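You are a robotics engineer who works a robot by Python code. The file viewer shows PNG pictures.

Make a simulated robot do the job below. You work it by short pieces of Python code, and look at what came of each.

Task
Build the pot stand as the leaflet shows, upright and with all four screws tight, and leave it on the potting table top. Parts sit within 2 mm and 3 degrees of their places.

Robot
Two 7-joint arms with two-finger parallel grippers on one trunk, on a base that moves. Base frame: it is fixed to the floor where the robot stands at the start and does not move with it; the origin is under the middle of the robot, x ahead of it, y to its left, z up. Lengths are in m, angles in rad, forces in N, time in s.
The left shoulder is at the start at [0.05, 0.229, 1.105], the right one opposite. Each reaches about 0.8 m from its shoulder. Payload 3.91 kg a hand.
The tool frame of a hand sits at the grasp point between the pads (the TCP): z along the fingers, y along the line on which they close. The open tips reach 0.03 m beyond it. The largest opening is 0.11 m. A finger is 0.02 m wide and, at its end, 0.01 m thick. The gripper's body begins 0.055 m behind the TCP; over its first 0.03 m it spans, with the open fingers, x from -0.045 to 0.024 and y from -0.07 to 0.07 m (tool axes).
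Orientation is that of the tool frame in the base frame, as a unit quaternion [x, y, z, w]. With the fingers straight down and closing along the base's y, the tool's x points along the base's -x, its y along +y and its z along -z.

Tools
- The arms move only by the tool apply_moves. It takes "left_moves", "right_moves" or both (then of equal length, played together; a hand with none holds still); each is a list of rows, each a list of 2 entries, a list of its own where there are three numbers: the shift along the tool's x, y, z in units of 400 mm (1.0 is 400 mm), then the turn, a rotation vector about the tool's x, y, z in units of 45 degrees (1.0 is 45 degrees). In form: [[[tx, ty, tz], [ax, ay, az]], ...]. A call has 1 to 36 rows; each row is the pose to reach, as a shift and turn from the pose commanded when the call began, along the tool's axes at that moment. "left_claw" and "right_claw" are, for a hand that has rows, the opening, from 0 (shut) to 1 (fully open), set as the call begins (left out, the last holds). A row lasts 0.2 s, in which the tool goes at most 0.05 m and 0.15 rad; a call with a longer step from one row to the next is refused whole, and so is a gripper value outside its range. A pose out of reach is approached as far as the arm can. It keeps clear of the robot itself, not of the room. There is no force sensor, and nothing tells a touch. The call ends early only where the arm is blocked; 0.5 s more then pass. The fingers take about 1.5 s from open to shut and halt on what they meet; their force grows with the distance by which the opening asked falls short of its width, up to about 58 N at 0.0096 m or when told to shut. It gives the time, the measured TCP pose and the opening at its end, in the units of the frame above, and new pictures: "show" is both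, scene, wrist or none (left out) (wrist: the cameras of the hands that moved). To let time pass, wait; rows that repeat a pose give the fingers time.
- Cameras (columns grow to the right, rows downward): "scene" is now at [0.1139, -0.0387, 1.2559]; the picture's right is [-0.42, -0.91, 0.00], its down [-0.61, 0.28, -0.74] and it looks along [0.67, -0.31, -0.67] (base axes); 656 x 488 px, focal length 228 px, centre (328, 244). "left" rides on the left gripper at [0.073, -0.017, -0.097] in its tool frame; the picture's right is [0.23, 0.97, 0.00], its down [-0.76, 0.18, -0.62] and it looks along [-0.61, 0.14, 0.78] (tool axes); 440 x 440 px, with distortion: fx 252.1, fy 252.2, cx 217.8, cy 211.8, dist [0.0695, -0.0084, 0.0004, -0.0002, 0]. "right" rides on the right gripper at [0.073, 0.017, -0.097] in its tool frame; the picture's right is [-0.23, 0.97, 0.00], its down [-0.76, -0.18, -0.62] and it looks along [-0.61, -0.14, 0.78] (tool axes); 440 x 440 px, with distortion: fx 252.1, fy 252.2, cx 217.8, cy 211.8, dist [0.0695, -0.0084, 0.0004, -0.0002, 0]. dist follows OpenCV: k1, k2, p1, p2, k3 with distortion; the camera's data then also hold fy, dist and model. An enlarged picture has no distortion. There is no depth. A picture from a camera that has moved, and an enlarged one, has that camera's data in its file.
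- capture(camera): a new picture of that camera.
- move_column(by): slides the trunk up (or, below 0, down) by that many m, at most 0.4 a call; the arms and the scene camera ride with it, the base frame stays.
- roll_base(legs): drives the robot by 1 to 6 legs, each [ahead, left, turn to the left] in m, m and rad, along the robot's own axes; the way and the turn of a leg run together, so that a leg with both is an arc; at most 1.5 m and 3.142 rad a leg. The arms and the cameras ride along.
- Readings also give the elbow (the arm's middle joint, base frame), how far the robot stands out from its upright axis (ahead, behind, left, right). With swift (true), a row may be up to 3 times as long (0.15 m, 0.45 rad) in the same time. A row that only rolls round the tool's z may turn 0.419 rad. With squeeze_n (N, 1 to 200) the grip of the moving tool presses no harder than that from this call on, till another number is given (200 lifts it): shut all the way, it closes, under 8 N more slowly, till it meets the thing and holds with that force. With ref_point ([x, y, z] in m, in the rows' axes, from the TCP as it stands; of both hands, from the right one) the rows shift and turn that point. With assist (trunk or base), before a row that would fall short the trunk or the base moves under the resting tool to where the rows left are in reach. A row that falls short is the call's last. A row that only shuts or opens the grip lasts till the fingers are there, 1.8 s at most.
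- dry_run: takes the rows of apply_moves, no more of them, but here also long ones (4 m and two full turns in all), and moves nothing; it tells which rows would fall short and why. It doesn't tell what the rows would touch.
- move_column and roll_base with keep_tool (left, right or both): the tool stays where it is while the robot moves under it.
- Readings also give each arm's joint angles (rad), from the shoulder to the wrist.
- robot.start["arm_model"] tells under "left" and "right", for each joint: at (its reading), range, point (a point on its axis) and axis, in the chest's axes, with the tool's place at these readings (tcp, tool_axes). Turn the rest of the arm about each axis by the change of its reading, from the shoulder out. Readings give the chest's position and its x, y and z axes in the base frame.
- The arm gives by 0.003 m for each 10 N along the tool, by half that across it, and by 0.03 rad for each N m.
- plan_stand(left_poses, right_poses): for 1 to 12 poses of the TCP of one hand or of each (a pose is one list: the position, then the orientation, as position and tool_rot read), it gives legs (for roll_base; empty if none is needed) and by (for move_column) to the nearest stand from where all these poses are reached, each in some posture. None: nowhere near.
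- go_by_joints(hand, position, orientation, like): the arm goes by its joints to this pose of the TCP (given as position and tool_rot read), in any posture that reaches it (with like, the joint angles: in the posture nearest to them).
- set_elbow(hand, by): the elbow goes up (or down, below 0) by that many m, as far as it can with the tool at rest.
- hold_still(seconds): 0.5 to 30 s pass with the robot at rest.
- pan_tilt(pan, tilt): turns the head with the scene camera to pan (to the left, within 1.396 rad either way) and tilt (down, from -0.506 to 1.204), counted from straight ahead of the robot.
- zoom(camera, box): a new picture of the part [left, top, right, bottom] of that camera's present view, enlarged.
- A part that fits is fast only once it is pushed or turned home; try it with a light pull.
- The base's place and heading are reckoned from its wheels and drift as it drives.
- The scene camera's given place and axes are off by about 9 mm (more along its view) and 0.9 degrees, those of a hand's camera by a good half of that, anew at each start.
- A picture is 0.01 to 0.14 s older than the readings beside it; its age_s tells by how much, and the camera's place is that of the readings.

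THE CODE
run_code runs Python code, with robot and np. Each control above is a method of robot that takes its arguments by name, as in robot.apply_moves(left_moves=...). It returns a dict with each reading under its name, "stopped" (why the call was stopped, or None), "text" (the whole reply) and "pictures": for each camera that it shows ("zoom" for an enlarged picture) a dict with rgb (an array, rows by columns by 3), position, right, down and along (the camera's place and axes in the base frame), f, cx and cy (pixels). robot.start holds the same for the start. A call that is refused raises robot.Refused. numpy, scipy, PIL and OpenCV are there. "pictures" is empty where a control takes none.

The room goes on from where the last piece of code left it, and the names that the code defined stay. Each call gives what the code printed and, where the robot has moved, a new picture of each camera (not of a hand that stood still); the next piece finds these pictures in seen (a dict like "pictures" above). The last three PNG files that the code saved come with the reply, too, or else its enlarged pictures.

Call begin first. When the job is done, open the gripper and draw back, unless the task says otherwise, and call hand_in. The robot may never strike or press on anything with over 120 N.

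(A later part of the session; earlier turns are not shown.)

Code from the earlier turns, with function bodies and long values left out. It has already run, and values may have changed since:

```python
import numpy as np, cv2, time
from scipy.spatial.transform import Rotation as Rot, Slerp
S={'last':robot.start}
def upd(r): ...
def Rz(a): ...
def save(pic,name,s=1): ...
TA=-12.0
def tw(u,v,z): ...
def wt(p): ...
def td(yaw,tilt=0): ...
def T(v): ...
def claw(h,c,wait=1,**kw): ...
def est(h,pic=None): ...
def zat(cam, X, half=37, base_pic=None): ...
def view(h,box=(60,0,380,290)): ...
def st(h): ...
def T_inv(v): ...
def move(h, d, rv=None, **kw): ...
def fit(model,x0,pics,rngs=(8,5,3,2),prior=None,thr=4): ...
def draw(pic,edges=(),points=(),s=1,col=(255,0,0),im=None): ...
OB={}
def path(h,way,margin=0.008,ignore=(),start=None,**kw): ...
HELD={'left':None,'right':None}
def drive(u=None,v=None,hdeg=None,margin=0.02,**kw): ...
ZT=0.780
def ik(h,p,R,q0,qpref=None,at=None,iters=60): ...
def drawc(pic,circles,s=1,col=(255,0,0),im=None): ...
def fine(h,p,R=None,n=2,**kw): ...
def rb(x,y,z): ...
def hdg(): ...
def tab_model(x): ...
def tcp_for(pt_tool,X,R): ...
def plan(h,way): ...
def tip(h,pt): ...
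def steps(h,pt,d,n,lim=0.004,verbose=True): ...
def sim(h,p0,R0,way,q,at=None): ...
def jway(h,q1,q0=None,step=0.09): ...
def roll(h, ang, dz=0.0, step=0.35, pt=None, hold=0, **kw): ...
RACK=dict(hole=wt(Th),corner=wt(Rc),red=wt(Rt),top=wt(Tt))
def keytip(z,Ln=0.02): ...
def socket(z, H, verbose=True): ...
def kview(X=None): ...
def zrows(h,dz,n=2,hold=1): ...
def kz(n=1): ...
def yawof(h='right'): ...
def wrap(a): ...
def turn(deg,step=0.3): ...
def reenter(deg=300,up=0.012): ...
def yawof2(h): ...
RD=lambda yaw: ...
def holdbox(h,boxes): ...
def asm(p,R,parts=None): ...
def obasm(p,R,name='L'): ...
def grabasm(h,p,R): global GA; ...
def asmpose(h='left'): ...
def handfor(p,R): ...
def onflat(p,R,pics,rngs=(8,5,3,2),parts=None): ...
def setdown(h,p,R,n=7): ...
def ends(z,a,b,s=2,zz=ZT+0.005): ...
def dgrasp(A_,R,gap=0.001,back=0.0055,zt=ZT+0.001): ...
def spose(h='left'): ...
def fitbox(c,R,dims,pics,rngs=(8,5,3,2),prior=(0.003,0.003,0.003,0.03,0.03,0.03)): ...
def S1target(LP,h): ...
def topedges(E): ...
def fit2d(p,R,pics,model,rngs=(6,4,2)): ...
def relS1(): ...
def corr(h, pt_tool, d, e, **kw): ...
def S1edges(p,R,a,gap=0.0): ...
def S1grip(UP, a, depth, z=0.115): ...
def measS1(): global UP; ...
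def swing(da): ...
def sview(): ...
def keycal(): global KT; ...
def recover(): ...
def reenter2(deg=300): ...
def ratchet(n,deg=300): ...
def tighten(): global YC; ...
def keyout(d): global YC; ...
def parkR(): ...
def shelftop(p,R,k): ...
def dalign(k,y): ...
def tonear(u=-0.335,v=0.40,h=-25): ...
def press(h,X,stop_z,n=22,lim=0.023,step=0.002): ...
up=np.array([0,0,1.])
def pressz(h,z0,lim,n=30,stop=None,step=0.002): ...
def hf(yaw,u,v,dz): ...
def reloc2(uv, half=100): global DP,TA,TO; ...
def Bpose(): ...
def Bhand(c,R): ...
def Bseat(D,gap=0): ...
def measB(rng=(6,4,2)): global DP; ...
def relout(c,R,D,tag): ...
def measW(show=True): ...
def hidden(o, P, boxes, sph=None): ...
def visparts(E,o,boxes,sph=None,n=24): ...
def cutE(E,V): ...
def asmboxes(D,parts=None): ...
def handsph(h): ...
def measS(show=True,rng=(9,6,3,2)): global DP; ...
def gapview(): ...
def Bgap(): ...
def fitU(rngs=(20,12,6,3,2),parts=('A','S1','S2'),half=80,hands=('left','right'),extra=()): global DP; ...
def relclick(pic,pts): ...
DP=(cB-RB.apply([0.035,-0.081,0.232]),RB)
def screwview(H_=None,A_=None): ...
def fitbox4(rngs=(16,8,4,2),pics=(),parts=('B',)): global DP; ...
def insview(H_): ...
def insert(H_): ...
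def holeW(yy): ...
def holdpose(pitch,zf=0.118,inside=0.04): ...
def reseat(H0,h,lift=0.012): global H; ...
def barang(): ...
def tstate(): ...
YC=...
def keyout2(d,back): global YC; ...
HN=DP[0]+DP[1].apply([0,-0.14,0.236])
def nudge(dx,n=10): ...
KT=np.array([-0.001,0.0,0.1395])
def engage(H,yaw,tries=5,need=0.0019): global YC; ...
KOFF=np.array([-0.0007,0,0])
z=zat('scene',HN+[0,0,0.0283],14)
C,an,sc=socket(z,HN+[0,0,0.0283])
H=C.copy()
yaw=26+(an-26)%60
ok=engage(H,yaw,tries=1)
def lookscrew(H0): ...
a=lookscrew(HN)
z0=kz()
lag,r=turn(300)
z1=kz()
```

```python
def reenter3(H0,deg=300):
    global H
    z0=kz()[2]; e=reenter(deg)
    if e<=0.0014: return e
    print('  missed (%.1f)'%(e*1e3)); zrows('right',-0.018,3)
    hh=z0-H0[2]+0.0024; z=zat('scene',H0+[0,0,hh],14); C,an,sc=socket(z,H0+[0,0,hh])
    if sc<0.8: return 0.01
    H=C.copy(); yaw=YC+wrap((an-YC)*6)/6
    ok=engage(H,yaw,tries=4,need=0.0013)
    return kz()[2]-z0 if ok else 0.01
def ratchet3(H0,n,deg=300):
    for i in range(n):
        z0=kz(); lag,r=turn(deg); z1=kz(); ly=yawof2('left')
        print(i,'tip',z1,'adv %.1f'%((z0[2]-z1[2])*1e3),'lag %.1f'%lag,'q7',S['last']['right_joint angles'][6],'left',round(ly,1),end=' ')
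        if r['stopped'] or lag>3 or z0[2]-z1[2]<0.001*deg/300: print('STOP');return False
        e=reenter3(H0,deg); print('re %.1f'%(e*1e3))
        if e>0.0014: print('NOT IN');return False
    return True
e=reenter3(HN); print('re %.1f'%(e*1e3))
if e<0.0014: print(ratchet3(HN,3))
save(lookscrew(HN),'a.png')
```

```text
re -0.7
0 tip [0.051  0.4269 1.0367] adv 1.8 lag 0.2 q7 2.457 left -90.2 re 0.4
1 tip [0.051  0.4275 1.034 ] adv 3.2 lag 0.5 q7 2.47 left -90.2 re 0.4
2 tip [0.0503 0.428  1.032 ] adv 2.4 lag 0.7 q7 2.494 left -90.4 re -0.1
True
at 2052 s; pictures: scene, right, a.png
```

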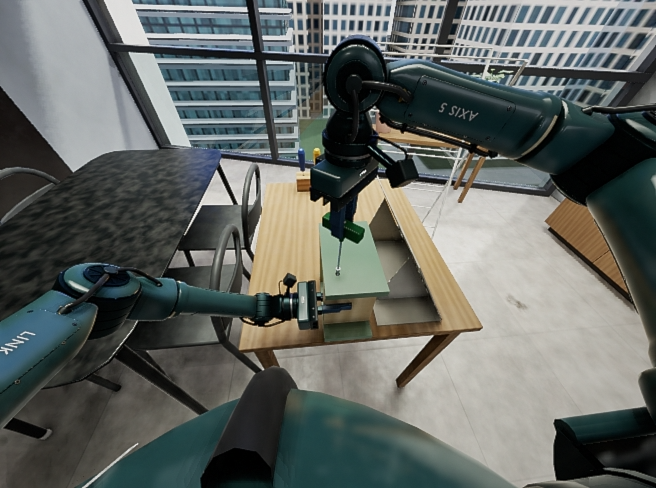

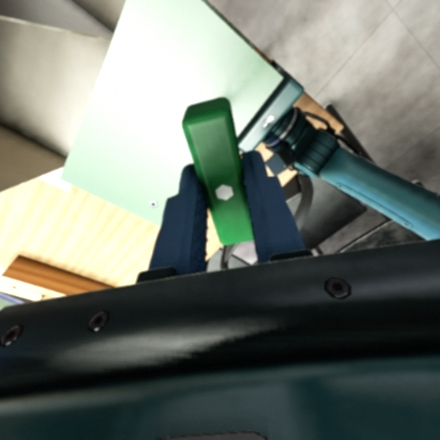

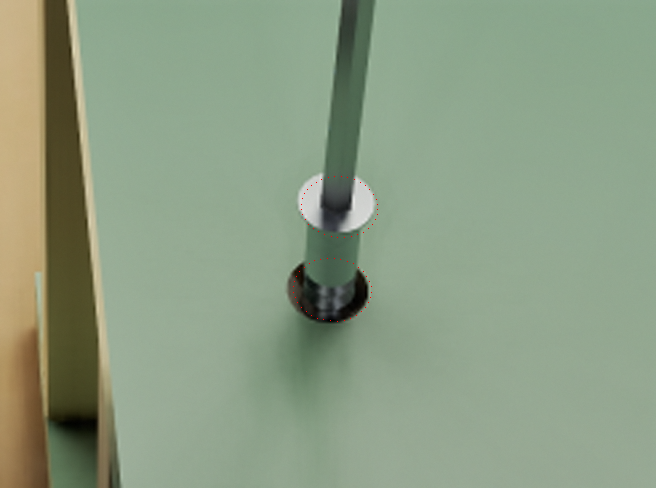

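```python
print(ratchet3(HN,6)); save(lookscrew(HN),'a.png'); print(YC,yawof())
```

```text
0 tip [0.0499 0.4275 1.0293] adv 2.6 lag 0.6 q7 2.515 left -90.4 re 0.2
1 tip [0.0514 0.427  1.0262] adv 3.2 lag 0.7 q7 2.492 left -90.5 re 0.5
2 tip [0.0511 0.4274 1.0245] adv 2.2 lag 0.9 q7 2.508 left -90.5 re -0.5
3 tip [0.0497 0.4275 1.0224] adv 1.6 lag 1.1 q7 2.52 left -90.8 re 0.2
4 tip [0.0498 0.4267 1.0199] adv 2.7 lag 1.2 q7 2.536 left -91.0 re 0.0
5 tip [0.0506 0.427  1.0171] adv 2.9 lag 1.3 q7 2.515 left -91.1 re 0.9
True
48 48.852491048659296
at 2110 s; pictures: scene, right, a.png
```

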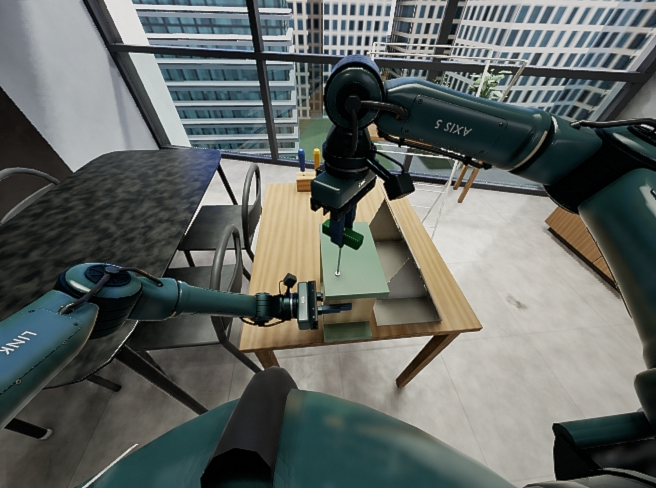

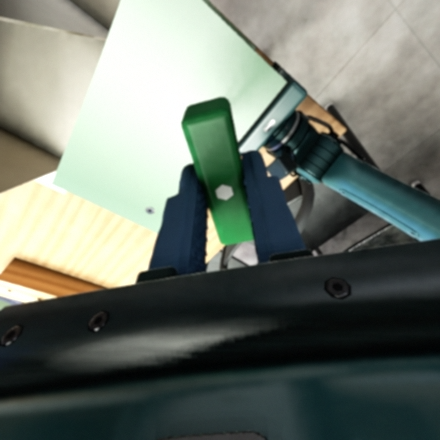

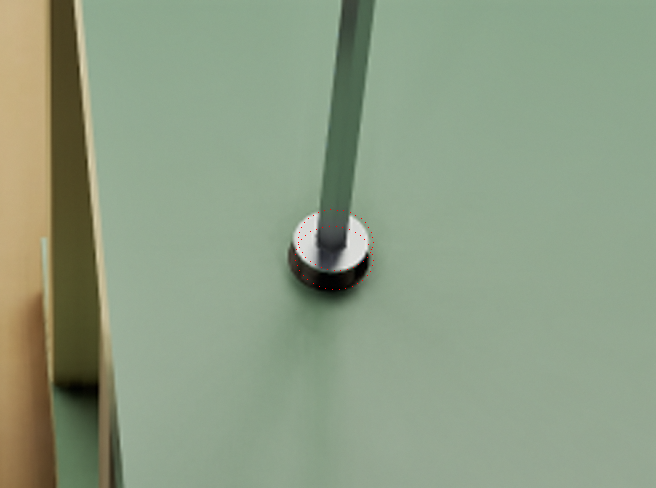

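```python
ok=ratchet3(HN,1); print(YC,yawof())
def tstate(): 
    hy=yawof(); ly=yawof2('left'); w=S['last']['right_grip_width']
    print('cmd %.0f'%YC,'lag %.1f'%wrap(hy-YC),'box %.1f'%ly,'w',w,'z %.4f'%kz()[2]); return wrap(hy-YC),w
def tighten2(wmax=0.0238,base_lag=None):
    global YC
    d=0; l0=None; step=15
    while d<300:
        r=roll('right',np.radians(step),dz=0.003*step/360,step=0.2,pt=KT,hold=1 if step>5 else 2); YC-=step; d+=step
        lag,w=tstate(); l0=lag if l0 is None else min(l0,lag)
        if r['stopped'] or w>wmax or lag>l0+2.9: return d,True
        if lag>l0+0.7: step=4
    return d,False
if ok: d,hit=tighten2(); print(d,hit)
save(lookscrew(HN),'a.png')
```

```text
0 tip [0.0503 0.4274 1.0151] adv 2.9 lag 1.4 q7 2.529 left -91.2 re 0.8
48 48.8483171263303
cmd 33 lag 2.2 box -91.2 w 0.0211 z 1.0157
cmd 18 lag 2.4 box -91.3 w 0.0211 z 1.0156
cmd 3 lag 2.3 box -91.2 w 0.0211 z 1.0153
cmd -12 lag 2.3 box -91.2 w 0.0211 z 1.0152
cmd -27 lag 2.2 box -91.3 w 0.0211 z 1.0149
cmd -42 lag 2.3 box -91.3 w 0.0211 z 1.0143
cmd -57 lag 2.4 box -91.3 w 0.0211 z 1.0141
cmd -72 lag 2.4 box -91.4 w 0.0211 z 1.0150
cmd -87 lag 2.4 box -91.2 w 0.0211 z 1.0138
cmd -102 lag 2.2 box -91.4 w 0.0211 z 1.0142
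cmd -117 lag 2.5 box -91.3 w 0.0211 z 1.0138
cmd -132 lag 2.5 box -91.3 w 0.0211 z 1.0134
cmd -147 lag 2.0 box -91.3 w 0.0211 z 1.0142
cmd -162 lag 2.5 box -91.4 w 0.0211 z 1.0133
cmd -177 lag 2.2 box -91.4 w 0.0211 z 1.0133
cmd -192 lag 3.6 box -92.6 w 0.021 z 1.0132
cmd -196 lag 3.8 box -93.1 w 0.0214 z 1.0132
cmd -200 lag 4.3 box -93.4 w 0.0213 z 1.0133
cmd -204 lag 4.6 box -93.6 w 0.0214 z 1.0133
cmd -208 lag 4.3 box -93.7 w 0.0225 z 1.0131
cmd -212 lag 4.6 box -93.8 w 0.023 z 1.0126
cmd -216 lag 4.8 box -93.8 w 0.0245 z 1.0125
264 True
at 2137 s; pictures: scene, right, left, a.png
```

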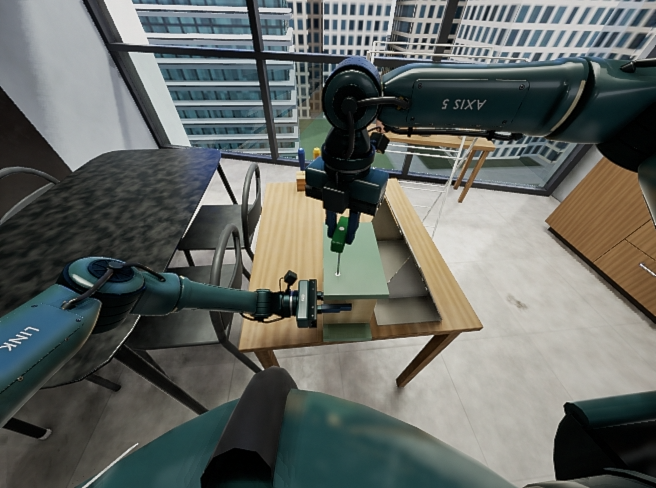

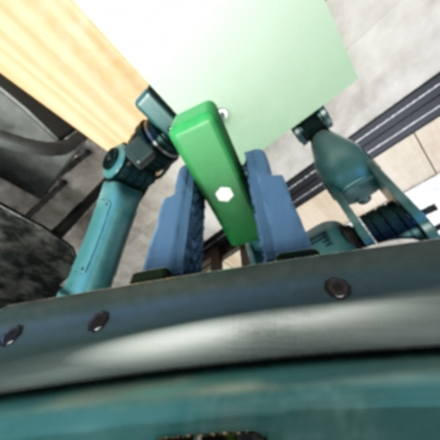

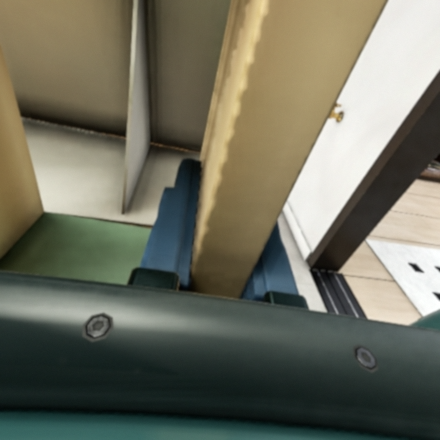

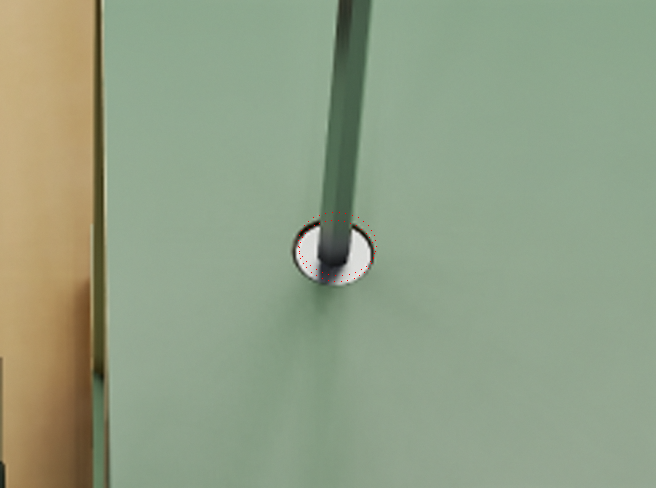

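```python
keyout2(d,16)
OB.pop('scr',None)
save(fitbox4(rngs=(10,5,3,2)),'b.png')
HF=DP[0]+DP[1].apply([0,0,0.236]); HN=DP[0]+DP[1].apply([0,-0.14,0.236])
k=tip('right',KT)
save(np.concatenate([zat('scene',HF,12)['rgb'],zat('scene',HN,12)['rgb']],1),'a.png'); st('right'); st('left')
z=zat('scene',k+[0,0,0.004],14); save(draw(z,points=[k]),'c.png')
```

```text
cmd -200 lag 0.8 box -91.1 w 0.0211 z 1.0122
n 172 med px 0.54
fit2d [-0.2  0.3] -0.07
n 309 med px 0.42
fit2d [0.1 0.2] 0.02
frame [0.1901 0.4271 0.7803] -90.26
right uvz [0.0502 0.4253 1.2129] z [-0.003 -0.001 -1.   ] y [-0.743  0.669  0.001] w 0.0212 q [ 1.8   0.48 -1.39  1.77 -1.3   1.81 -2.64] elb [-0.04  0.15  1.33]
left uvz [0.0508 0.418  0.899 ] z [-0.001 -1.     0.015] y [-1.     0.001  0.001] w 0.0179 q [ 1.13  0.23 -2.21  1.19 -2.28 -0.89  0.33] elb [-0.04  0.79  1.12]
at 2143 s; pictures: scene, right, left, b.png, a.png, c.png
```

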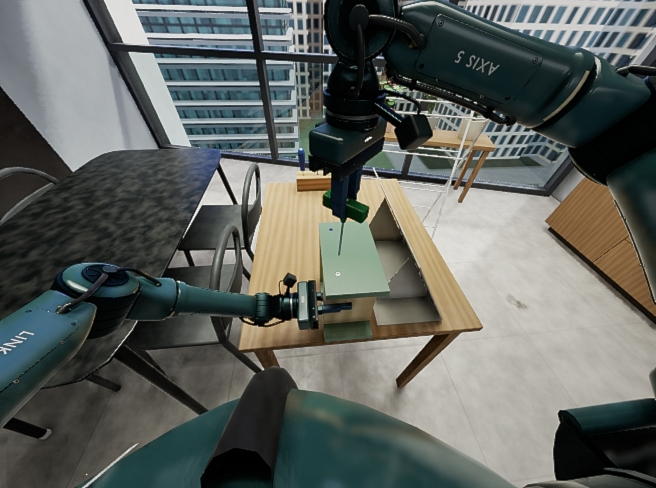

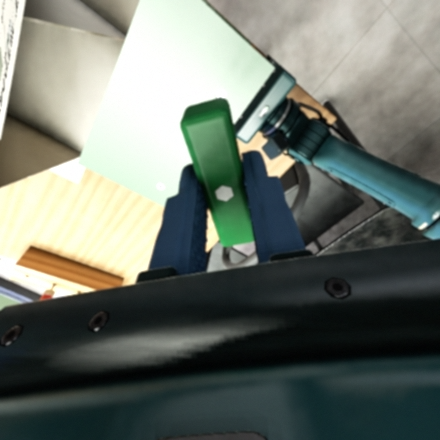

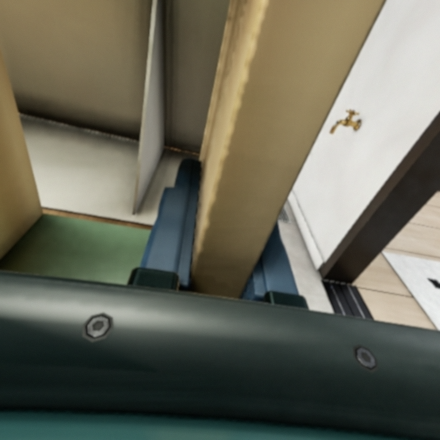

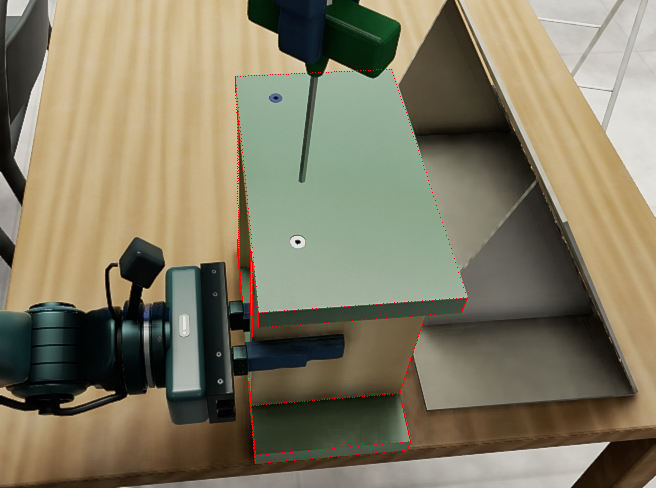

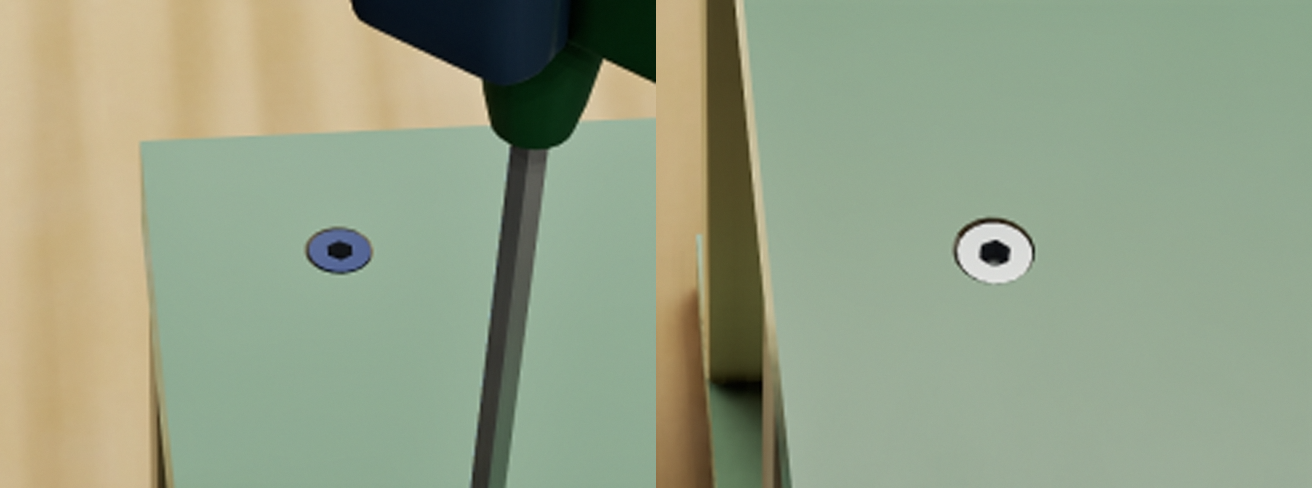

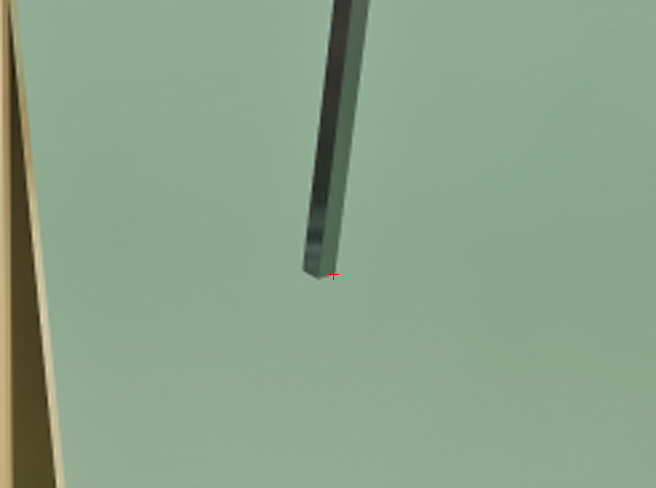

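```python
claw('left',0.42,wait=2)
ph,Rh=holdpose(0,inside=0.04)
path('left',[(ph+T([0,0.03,0.045]),Rh),(ph+T([0,0.085,0.066]),Rh)],vmax=0.025,ignore=('L',),hold=1,quiet=True)
def headview(H_,half=14):
    z=zat('left',H_,half); return drawc(z,[(H_,up,0.0052)],s=1.5) , cv2.resize(z['rgb'],None,fx=1.5,fy=1.5,interpolation=cv2.INTER_CUBIC)
a=headview(HN)[1]
path('left',[(ph+T([0.14,0.085,0.066]),Rh)],vmax=0.03,hold=1)
b=headview(HF)[1]
save(np.concatenate([a,b],1),'a.png')
```

```text
clear {'chair': (0.056, 'hand'), 'L': (0.015, 'finger')}
left uvz [0.1896 0.5039 0.9629] z [-0.007 -1.    -0.004] y [-1.     0.007 -0.001] w 0.0458 q [ 1.28  0.21 -2.3   0.74 -2.39 -1.23  0.79] elb [-0.02  0.78  1.16]
at 2148 s; pictures: scene, left, a.png
```

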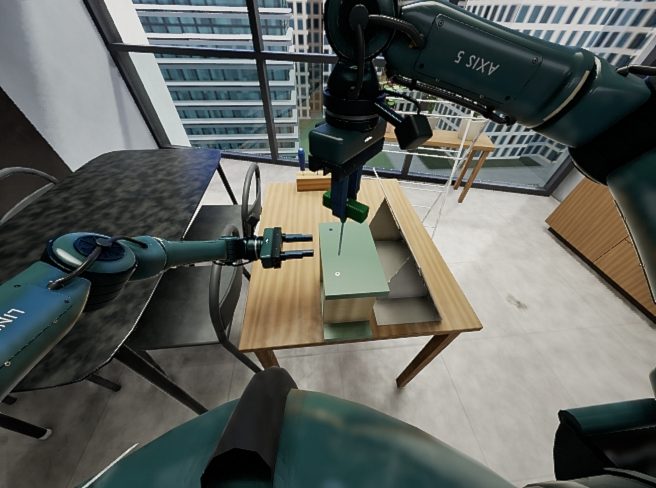

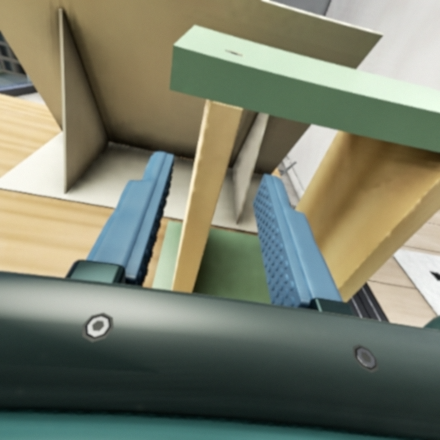

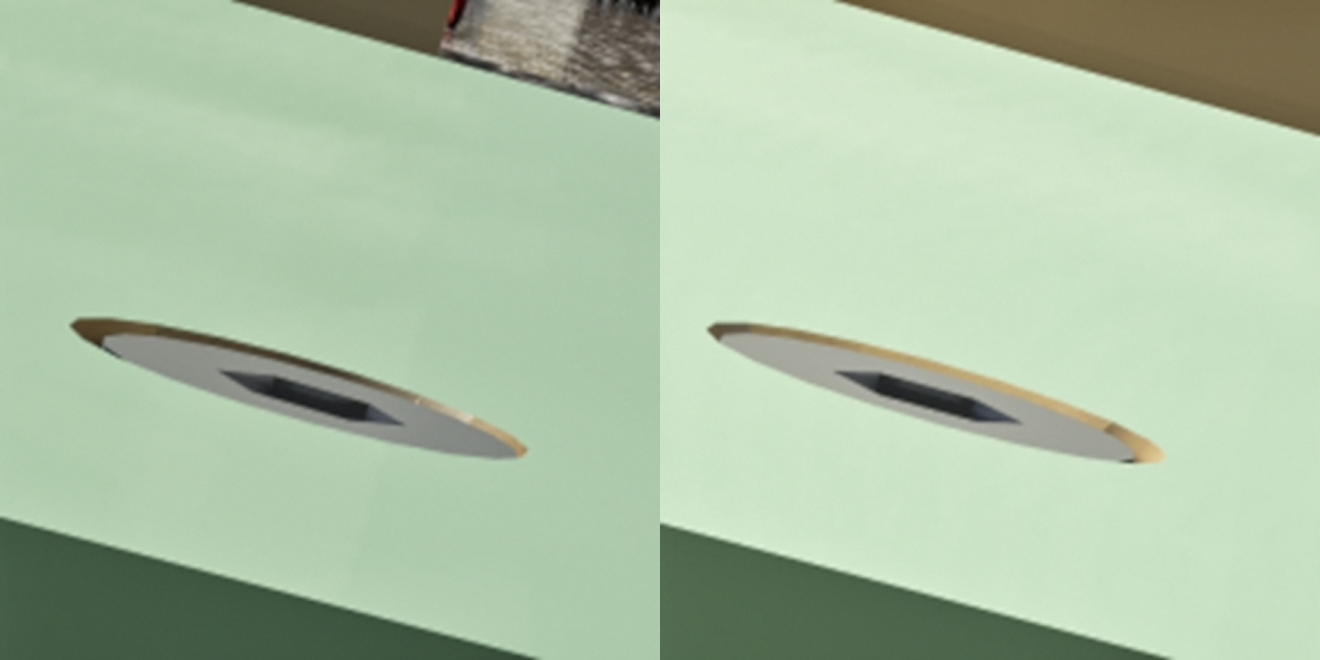

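```python
parkR(); st('right')
ph,Rh=holdpose(0,inside=0.042)
path('left',[(ph+T([0,0.087,0.06]),Rh),(ph+T([0,0.02,0.04]),Rh),(ph,Rh)],vmax=0.025,ignore=('L',),quiet=True)
fine('left',ph,Rh,ignore=('L',))
r=claw('left',0,squeeze_n=200); print('w',r['left_grip_width'])
grabasm('left',*DP)
for i in range(3):
    move('left',[0,0,0.007],vmax=0.004,quiet=True,hold=1,margin=-1); pa,Ra=asmpose(); print('w',S['last']['left_grip_width'],wt(pa),np.degrees(T_inv((Ra*DP[1].inv()).as_rotvec())).round(2))
zu=zat('scene',DP[0]+DP[1].apply([0.035,-0.09,0.16]),80); z=view('left',(0,0,440,440))
def fitheld(pa,Ra,pics,rngs=(10,6,3,2)):
    sp=handsph('left'); o=pics[0]['position']; V=visparts(asm(pa,Ra),o,asmboxes((pa,Ra)),sp)
    c=pa+Ra.apply([0.035,-0.075,0.118])
    P=lambda x:(c+T(x[:3])+Rot.from_rotvec(T(x[3:])).apply(pa-c),Rot.from_rotvec(T(x[3:]))*Ra)
    x=fit(lambda x:cutE(asm(*P(x)),V),np.zeros(6),pics,rngs=rngs,prior=[0.002,0.002,0.002,0.03,0.03,0.03]); print('fit',(x[:3]*1e3).round(1),np.degrees(x[3:]).round(2))
    return P(x),draw(pics[0],cutE(asm(*P(x)),V))
(pa2,Ra2),im=fitheld(pa,Ra,[zu]); save(im,'a.png'); print(wt(pa2),np.degrees(T_inv((Ra2*DP[1].inv()).as_rotvec())).round(2))
```

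```text
right uvz [-0.0918  0.174   1.2699] z [ 0.    -0.004 -1.   ] y [ 0.336  0.942 -0.004] w 0.021 q [ 2.62  1.38 -1.9   2.2  -0.98  2.02 -1.88] elb [-0.27 -0.03  1.32]
left uvz [0.05   0.4156 0.8975] z [-0.008 -1.    -0.002] y [-1.     0.008 -0.002] w 0.0458 q [ 1.13  0.24 -2.2   1.19 -2.31 -0.87  0.34] elb [-0.04  0.79  1.12]
w 0.0178
w 0.0179 [0.1871 0.4294 0.7816] [ 0.5   1.17 -0.06]
w 0.0179 [0.1891 0.4281 0.7914] [ 0.4   0.67 -0.02]
w 0.0179 [0.1875 0.4277 0.8003] [-0.26  0.3  -0.01]
n 273 med px 0.32
fit [-0.6 -0.1  1.8] [-0.08  0.16 -0.26]
[0.1868 0.427  0.8018] [-0.34  0.47 -0.27]
at 2159 s; pictures: scene, right, left, a.png
```

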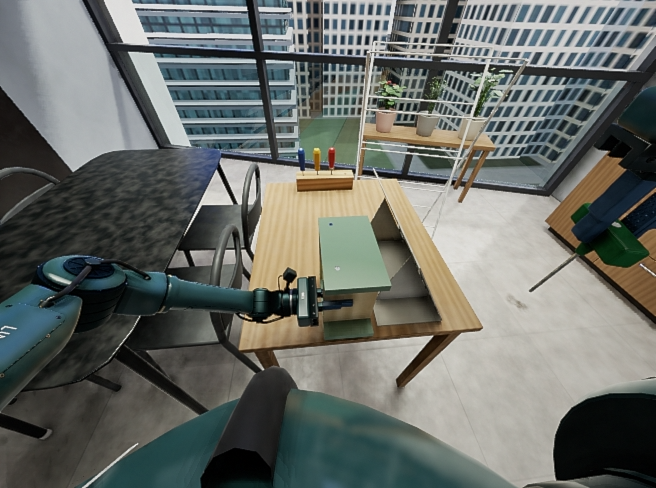

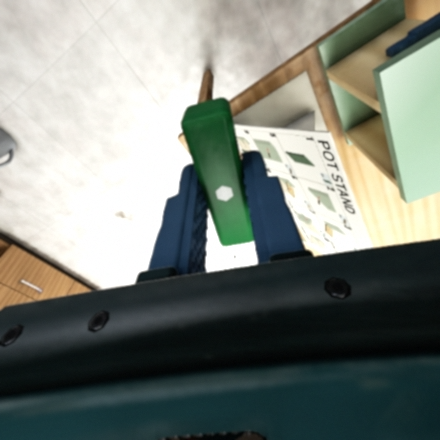

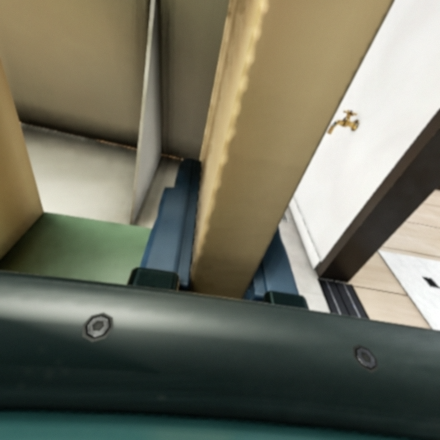

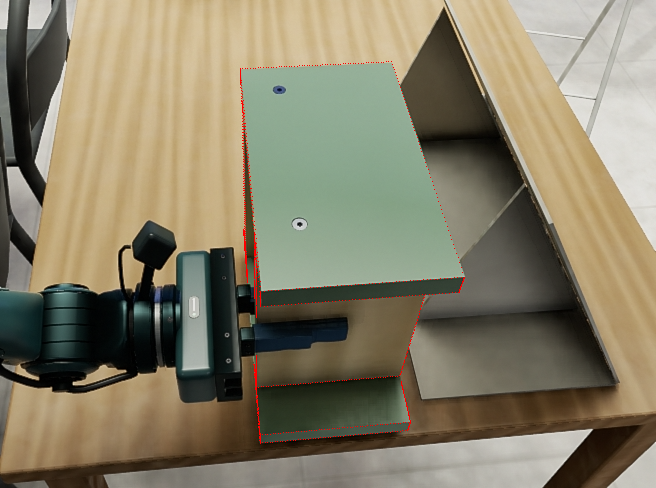

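```python
grabasm('left',pa2,Ra2)
Gf=np.array([0.012,-0.14,0.118])
corn=np.array([[x,y,z] for x in (-0.03,0.1) for y in (-0.191,0.029) for z in (0,0.236)])
def rolled(th,u,v,gap):
    Rt=Rot.from_rotvec(T([0,np.radians(th),0]))*Rz(TA-90)
    low=Rt.apply(corn-Gf)[:,2].min()
    g=tw(u,v,0.7803+gap-low); return g-Rt.apply(Gf),Rt
way=[handfor(*rolled(0,0.06,0.445,0.02))]+[handfor(*rolled(th,0.06+0.11*th/90,0.45,0.02)) for th in range(10,91,10)]
print([wt(w[0]).round(3).tolist() for w in way]); print(T_inv(rolled(90,0.17,0.45,0)[1].apply([0,1,0])))
p0,R0=est('left'); qs=sim('left',p0,R0,way,np.array(S['last']['left_joint angles']))
pf,Rf=handfor(*rolled(90,0.17,0.45,0))
plan('left',way+[(pf,Rf)])
HK=HELD['left']; HELD['left']=np.zeros((0,4)); qs=sim('left',pf,Rf,[(pf+T([0,0.09,0.005]),Rf),(pf+T([-0.03,0.11,0.15]),Rf)],qs[-1]); HELD['left']=HK
```

```text
[[0.061, 0.445, 0.916], [0.073, 0.45, 0.943], [0.085, 0.45, 0.966], [0.097, 0.45, 0.984], [0.108, 0.45, 0.997], [0.12, 0.45, 1.003], [0.132, 0.45, 1.003], [0.144, 0.45, 0.997], [0.156, 0.45, 0.986], [0.168, 0.45, 0.968]]
[ 0.  0. -1.]
  start [ 1.18  0.28 -2.19  1.29 -2.29 -0.83  0.33] end [ 1.38  0.1  -2.48  0.89 -2.11 -1.15  2.2 ] margin 0.08 min|q6| 0.84 maxstep 0.08 err 0.000 {'leaflet': (0.038, 'held')}
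  end q [ 1.31  0.07 -2.49  0.79 -2.12 -1.18  2.22] min margin 0.08 elb [-0.02  0.74  1.16]
every row is in reach {'leaflet': (0.038, 'held')}
  start [ 1.38  0.1  -2.48  0.89 -2.11 -1.15  2.2 ] end [ 1.82  0.49 -2.57  1.48 -2.18 -1.12  2.2 ] margin 0.00 min|q6| 1.12 maxstep 0.09 err 0.001 {'chair': (0.034, 'hand')}
at 2159 s; pictures: scene
```

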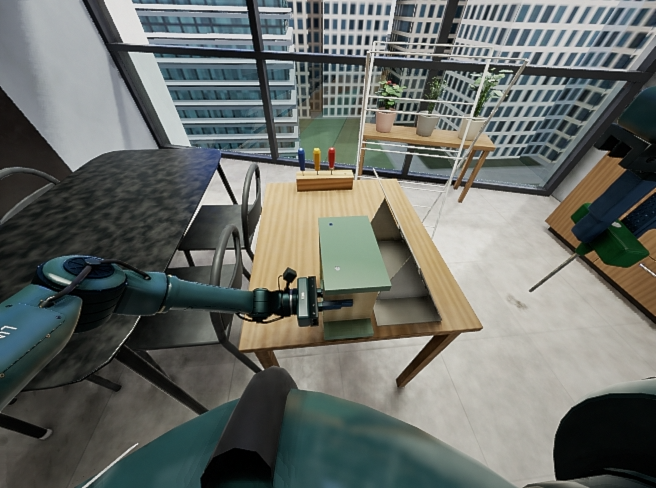

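```python
way=[handfor(*rolled(0,0.06,0.44,0.02))]+[handfor(*rolled(th,0.06+0.10*th/90,0.442,0.02)) for th in range(10,91,10)]
path('left',way,vmax=0.012,wmax=0.06,hold=2)
print('w',S['last']['left_grip_width'])
pa,Ra=asmpose(); c=pa+Ra.apply([0.035,-0.081,0.118]); zu=zat('scene',c,80)
(pa2,Ra2),im=fitheld(pa,Ra,[zu]); save(im,'a.png'); print(wt(pa2),T_inv(Ra2.apply([0,1,0])))
```

```text
clear {'leaflet': (0.04, 'held')}
left uvz [0.1591 0.4406 0.9694] z [-0.003 -1.    -0.009] y [-0.015 -0.009  1.   ] w 0.0179 q [ 1.34  0.17 -2.31  0.96 -2.28 -1.04  2.21] elb [-0.02  0.77  1.18]
w 0.0179
n 261 med px 0.31
fit [-4.1  0.1 -1.2] [-0.14  0.13 -0.16]
[0.041  0.454  0.8278] [ 0.0089  0.0044 -1.    ]
at 2166 s; pictures: scene, left, a.png
```

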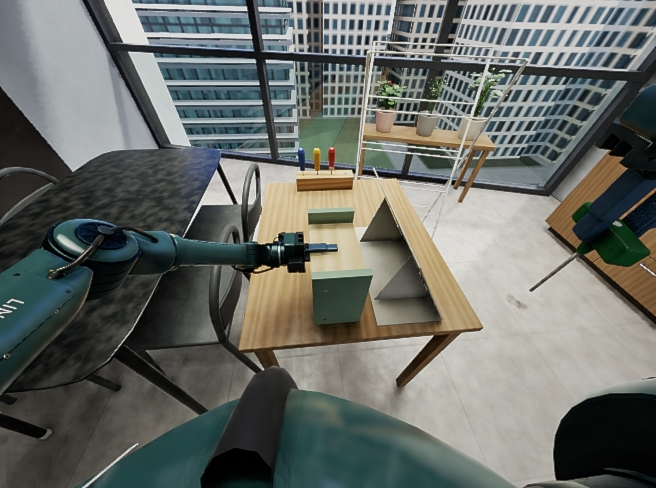

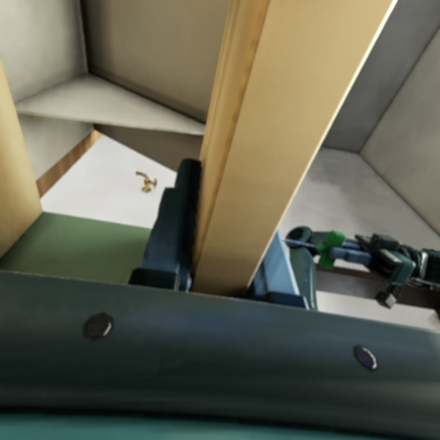

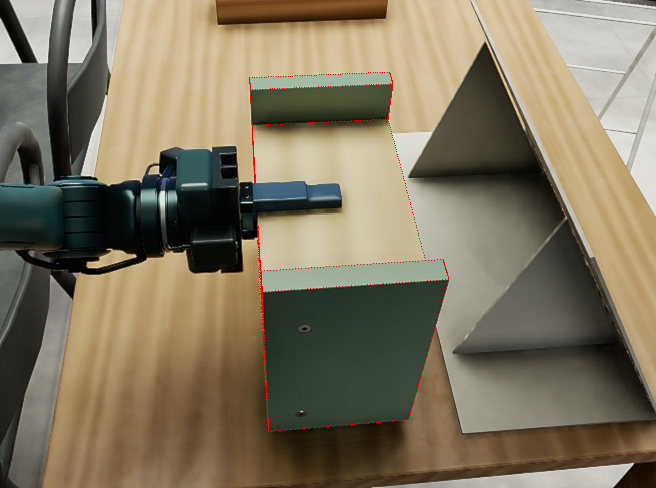

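```python
grabasm('left',pa2,Ra2)
PU=rolled(90,0.16,0.442,0)
ph,Rh=handfor(*PU); fine('left',ph+[0,0,0.006],Rh,vmax=0.008)
dev=steps('left',np.zeros(3),[0,0,-0.002],9,lim=0.0042)
pa,Ra=asmpose(); print(wt(pa))
```

```text
left uvz [0.1637 0.4428 0.9552] z [-0.002 -1.    -0.003] y [-0.002 -0.003  1.   ] w 0.0179 q [ 1.29  0.14 -2.32  0.87 -2.29 -1.09  2.24] elb [-0.02  0.76  1.16]
0 [0.1628 0.4429 0.953 ] dev mm [-1.3  0.3  0.1]
1 [0.1627 0.4422 0.9502] dev mm [-1.4 -0.5 -0.7]
2 [0.1624 0.4422 0.9489] dev mm [-1.6 -0.5  0. ]
3 [0.1633 0.4426 0.9492] dev mm [-0.8 -0.1  2.4]
4 [0.1633 0.443  0.9493] dev mm [-0.8  0.3  4.5]
[0.0431 0.4551 0.8099]
at 2171 s; pictures: scene, left
```

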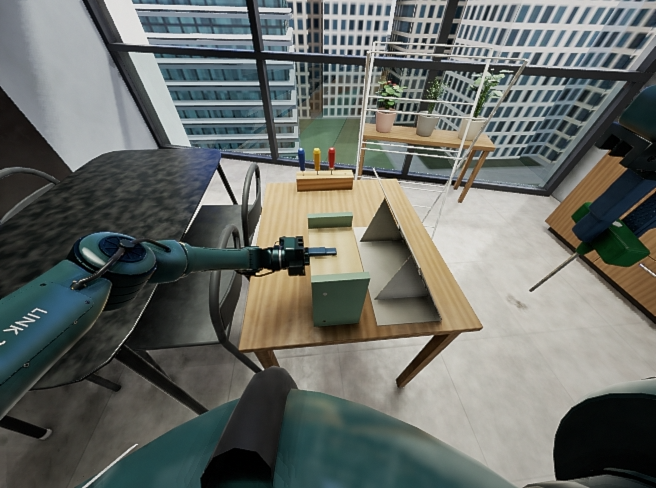

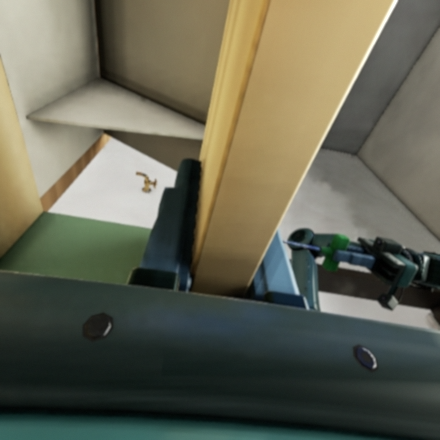

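```python
move('left',[0,0,0.003],quiet=True,hold=1,margin=-1)
claw('left',0.5,wait=2); HELD['left']=np.zeros((0,4)); DP=(pa,Ra); obasm(*DP); st('left')
move('left',[0,0.088,0],vmax=0.012,quiet=True,hold=1,ignore=('L',))
move('left',[0,0.01,0.06],vmax=0.025,quiet=True,hold=1); st('left')
c=DP[0]+DP[1].apply([0.035,-0.081,0.118]); zu=zat('scene',c,80)
DP,im=fitheld(*DP,[zu]); obasm(*DP); save(im,'a.png'); print(wt(DP[0]),T_inv(DP[1].apply([0,1,0])))
z=view('left',(0,0,440,440)); save(draw(z,asm(*DP),s=2),'b.png')
```

```text
left uvz [0.1626 0.4424 0.949 ] z [-0.002 -1.    -0.004] y [-0.005 -0.004  1.   ] w 0.0548 q [ 1.27  0.12 -2.32  0.82 -2.29 -1.1   2.25] elb [-0.02  0.76  1.15]
left uvz [0.1615 0.5402 1.0096] z [-0.003 -1.    -0.003] y [-0.002 -0.003  1.   ] w 0.0548 q [ 1.45  0.44 -2.3   1.15 -2.41 -1.11  2.28] elb [-0.03  0.85  1.21]
n 267 med px 0.26
fit [ 0.3 -0.5  0.5] [ 0.11 -0.15 -0.06]
[0.0436 0.4549 0.8101] [-0.0013 -0.0001 -1.    ]
at 2176 s; pictures: scene, left, a.png, b.png
```

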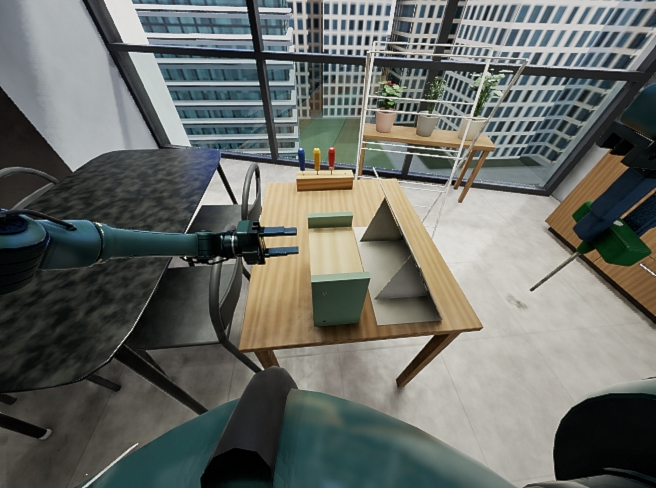

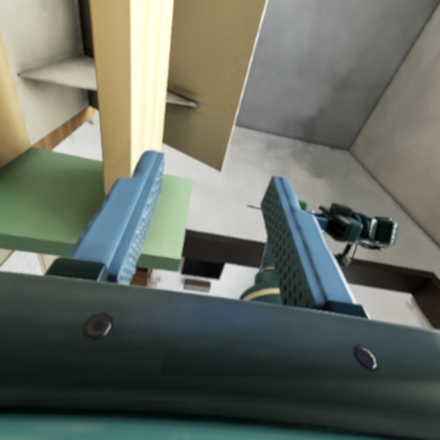

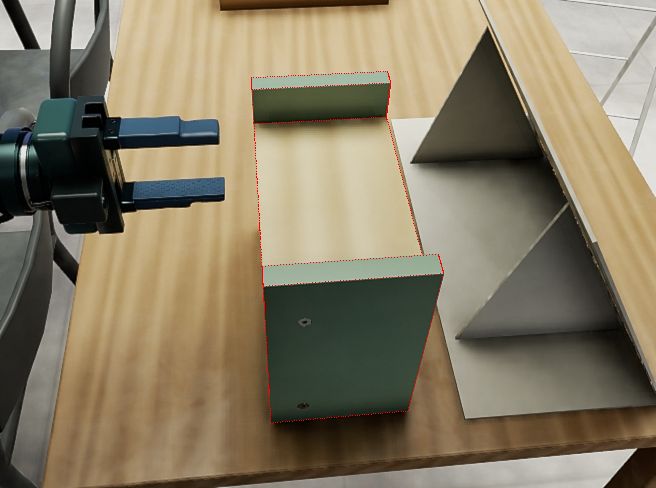

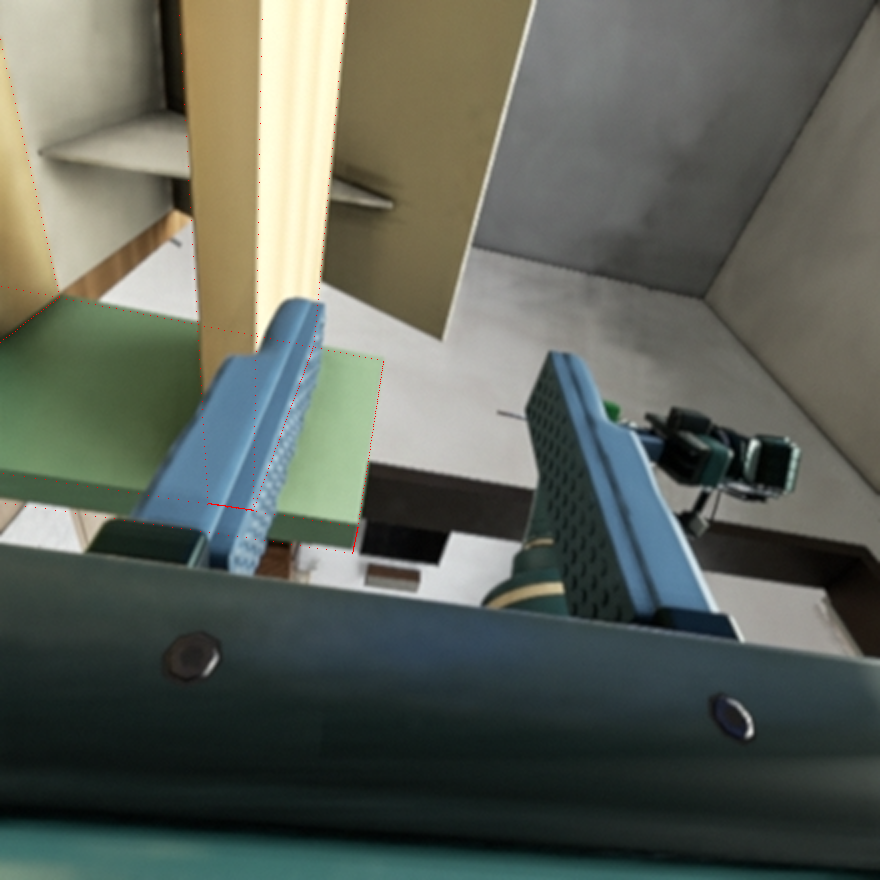

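```python
print(RACK)
pp=rb(0.30,0.30,1.22); R=td(hdg()+0,0)
pref=[2.2,1.2,-1.7,2.2,1.8,-1.8,1.4]
q,e=ik('left',pp,R,pref,pref); print(q.round(2),e)
p0,R0=est('left')
w1=[(p0+T([-0.03,0.03,0.10]),R0)]
qs=sim('left',p0,R0,w1,np.array(S['last']['left_joint angles']))
way=w1+jway('left',q,q0=qs[-1]); print(np.array([wt(w[0]) for w in way[::4]]).round(2))
plan('left',way)
```

```text
{'hole': array([0.7677, 0.2918, 0.8526]), 'corner': array([0.7336, 0.2583, 0.8497]), 'red': array([0.7685, 0.3639, 0.9765]), 'top': array([0.7655, 0.2916, 0.9163]), 'tcp': (array([0.7669, 0.2918, 0.928 ]), Rotation.from_matrix(array([[-0.9999, -0.0027,  0.0121],
                            [-0.0026,  1.    ,  0.002 ],
                            [-0.0121,  0.002 , -0.9999]])))}
[ 2.32  1.33 -1.79  2.24  2.04 -1.85  0.96] 2.7755575615628914e-17
  start [ 1.45  0.44 -2.3   1.15 -2.41 -1.11  2.28] end [ 1.74  0.65 -2.34  1.52 -2.43 -1.    2.35] margin 0.23 min|q6| 1.00 maxstep 0.06 err 0.000 {'L': (0.041, 'finger')}
[[ 0.13  0.57  1.11]
 [ 0.16  0.58  1.19]
 [ 0.19  0.62  1.26]
 [ 0.21  0.67  1.32]
 [ 0.23  0.73  1.36]
 [ 0.24  0.79  1.37]
 [ 0.23  0.84  1.37]
 [ 0.22  0.88  1.34]
 [ 0.2   0.91  1.31]
 [ 0.17  0.91  1.28]
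 [ 0.13  0.9   1.25]
 [ 0.08  0.87  1.23]
 [ 0.02  0.84  1.22]
 [-0.05  0.81  1.22]]
  end q [ 1.72  1.31 -1.13  2.24  1.99 -1.99  1.03] min margin 0.02 elb [-0.22  1.03  1.28]
every row is in reach {'L': (0.041, 'finger')}
at 2176 s; pictures: scene
```

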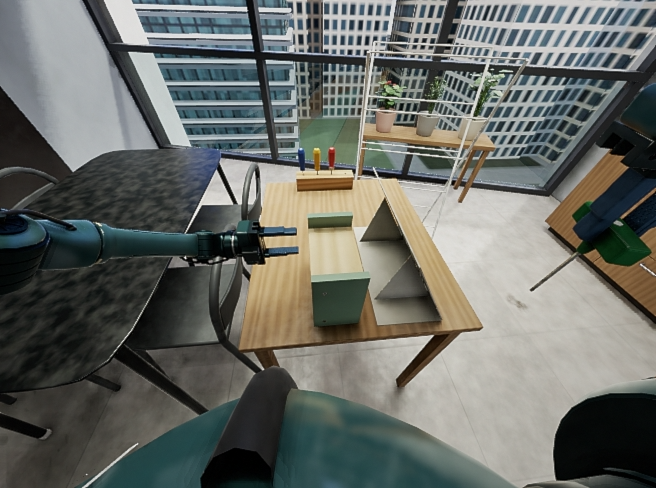

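```python
way[-1]=(rb(0.31,0.30,1.19),R)
path('left',way,claw=0.3,hold=1)
drive(-0.42,0.42); drive(-0.39,0.1); upd(robot.pan_tilt(pan=0.3,tilt=0.7)); st('left'); st('right')
save(zat('scene',tw(0.2,0.3,0.85),100)['rgb'],'a.png')
```

```text
clear {'L': (0.041, 'finger')}
left uvz [-0.0544  0.8045  1.1884] z [-0.002 -0.002 -1.   ] y [-0.002  1.    -0.002] w 0.0326 q [ 1.45  1.34 -1.02  2.29  1.86 -1.92  1.  ] elb [-0.22  1.03  1.27]
base [-0.4151  0.4192  0.    ] 0.17 None
base [-0.3937  0.0957  0.    ] 0.4 None
left uvz [-0.0868  0.4004  1.1893] z [ 0.001 -0.002 -1.   ] y [-0.003  1.    -0.002] w 0.0326 q [ 1.46  1.34 -1.01  2.29  1.86 -1.92  1.  ] elb [-0.26  0.63  1.27]
right uvz [-0.1234 -0.2303  1.2708] z [ 0.002 -0.005 -1.   ] y [ 0.335  0.942 -0.004] w 0.0209 q [ 2.62  1.4  -1.94  2.22 -1.    1.99 -1.89] elb [-0.3  -0.43  1.33]
at 2194 s; pictures: scene, right, left, a.png
```

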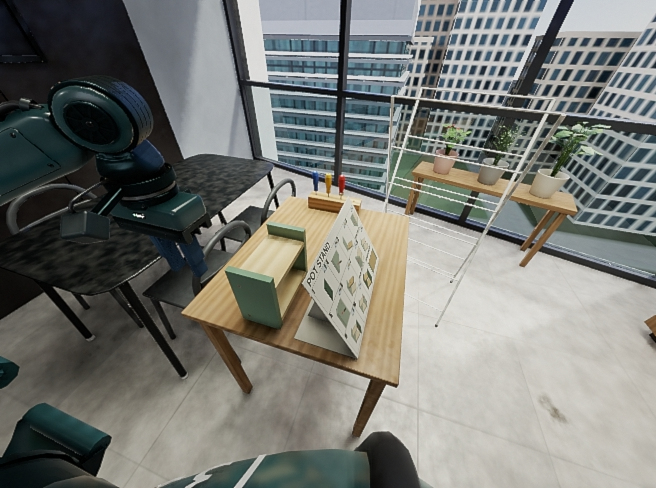

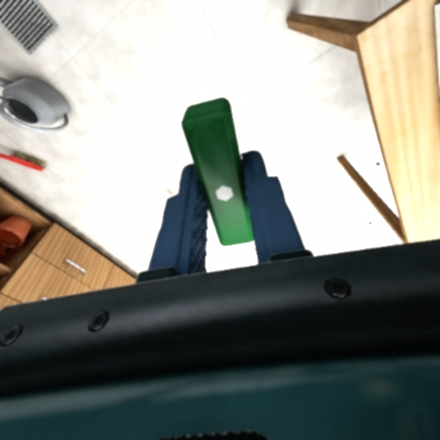

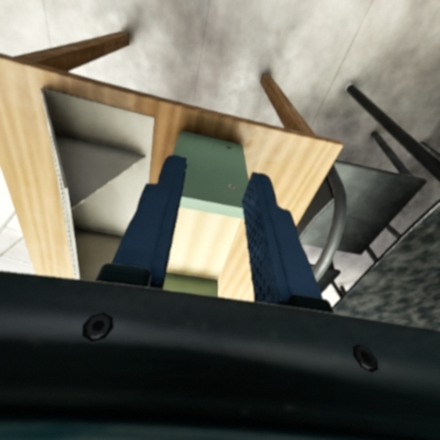

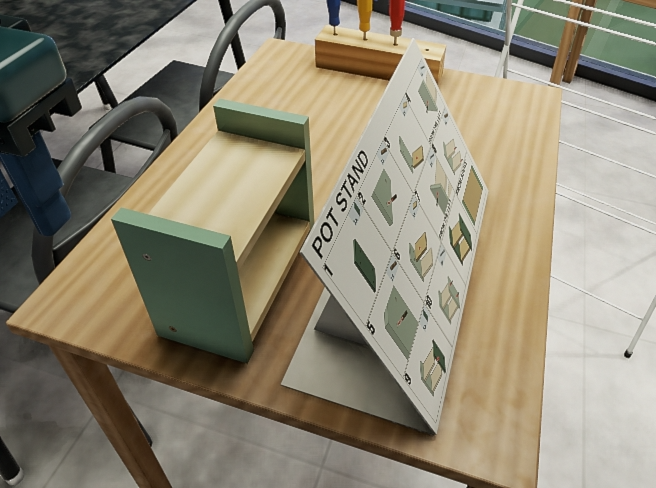

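```python
r=drive(-0.37,-0.42)
if not r['stopped']: r=drive(0.02,-0.62)
if not r['stopped']: r=drive(hdeg=90)
upd(robot.pan_tilt(pan=-0.35,tilt=0.6))
zt_=zat('scene',tw(0.35,0.3,ZT),110); save(draw(zt_,tab_model(np.zeros(3))),'a.png'); st('left'); st('right')
```

```text
base [-0.3749 -0.4183  0.    ] -0.12 None
base [ 0.0239 -0.616   0.    ] 0.11 None
base [ 0.0228 -0.6164  0.    ] 88.57 None
left uvz [-0.2711 -0.3008  1.1893] z [ 0.001  0.001 -1.   ] y [-1.     0.021 -0.001] w 0.0326 q [ 1.46  1.34 -1.01  2.29  1.86 -1.92  1.  ] elb [-0.5  -0.46  1.27]
right uvz [ 0.3581 -0.3541  1.2711] z [ 0.005  0.002 -1.   ] y [-0.933  0.359 -0.004] w 0.0209 q [ 2.62  1.4  -1.94  2.22 -1.    1.99 -1.89] elb [ 0.55 -0.54  1.33]
at 2208 s; pictures: scene, right, left, a.png
```

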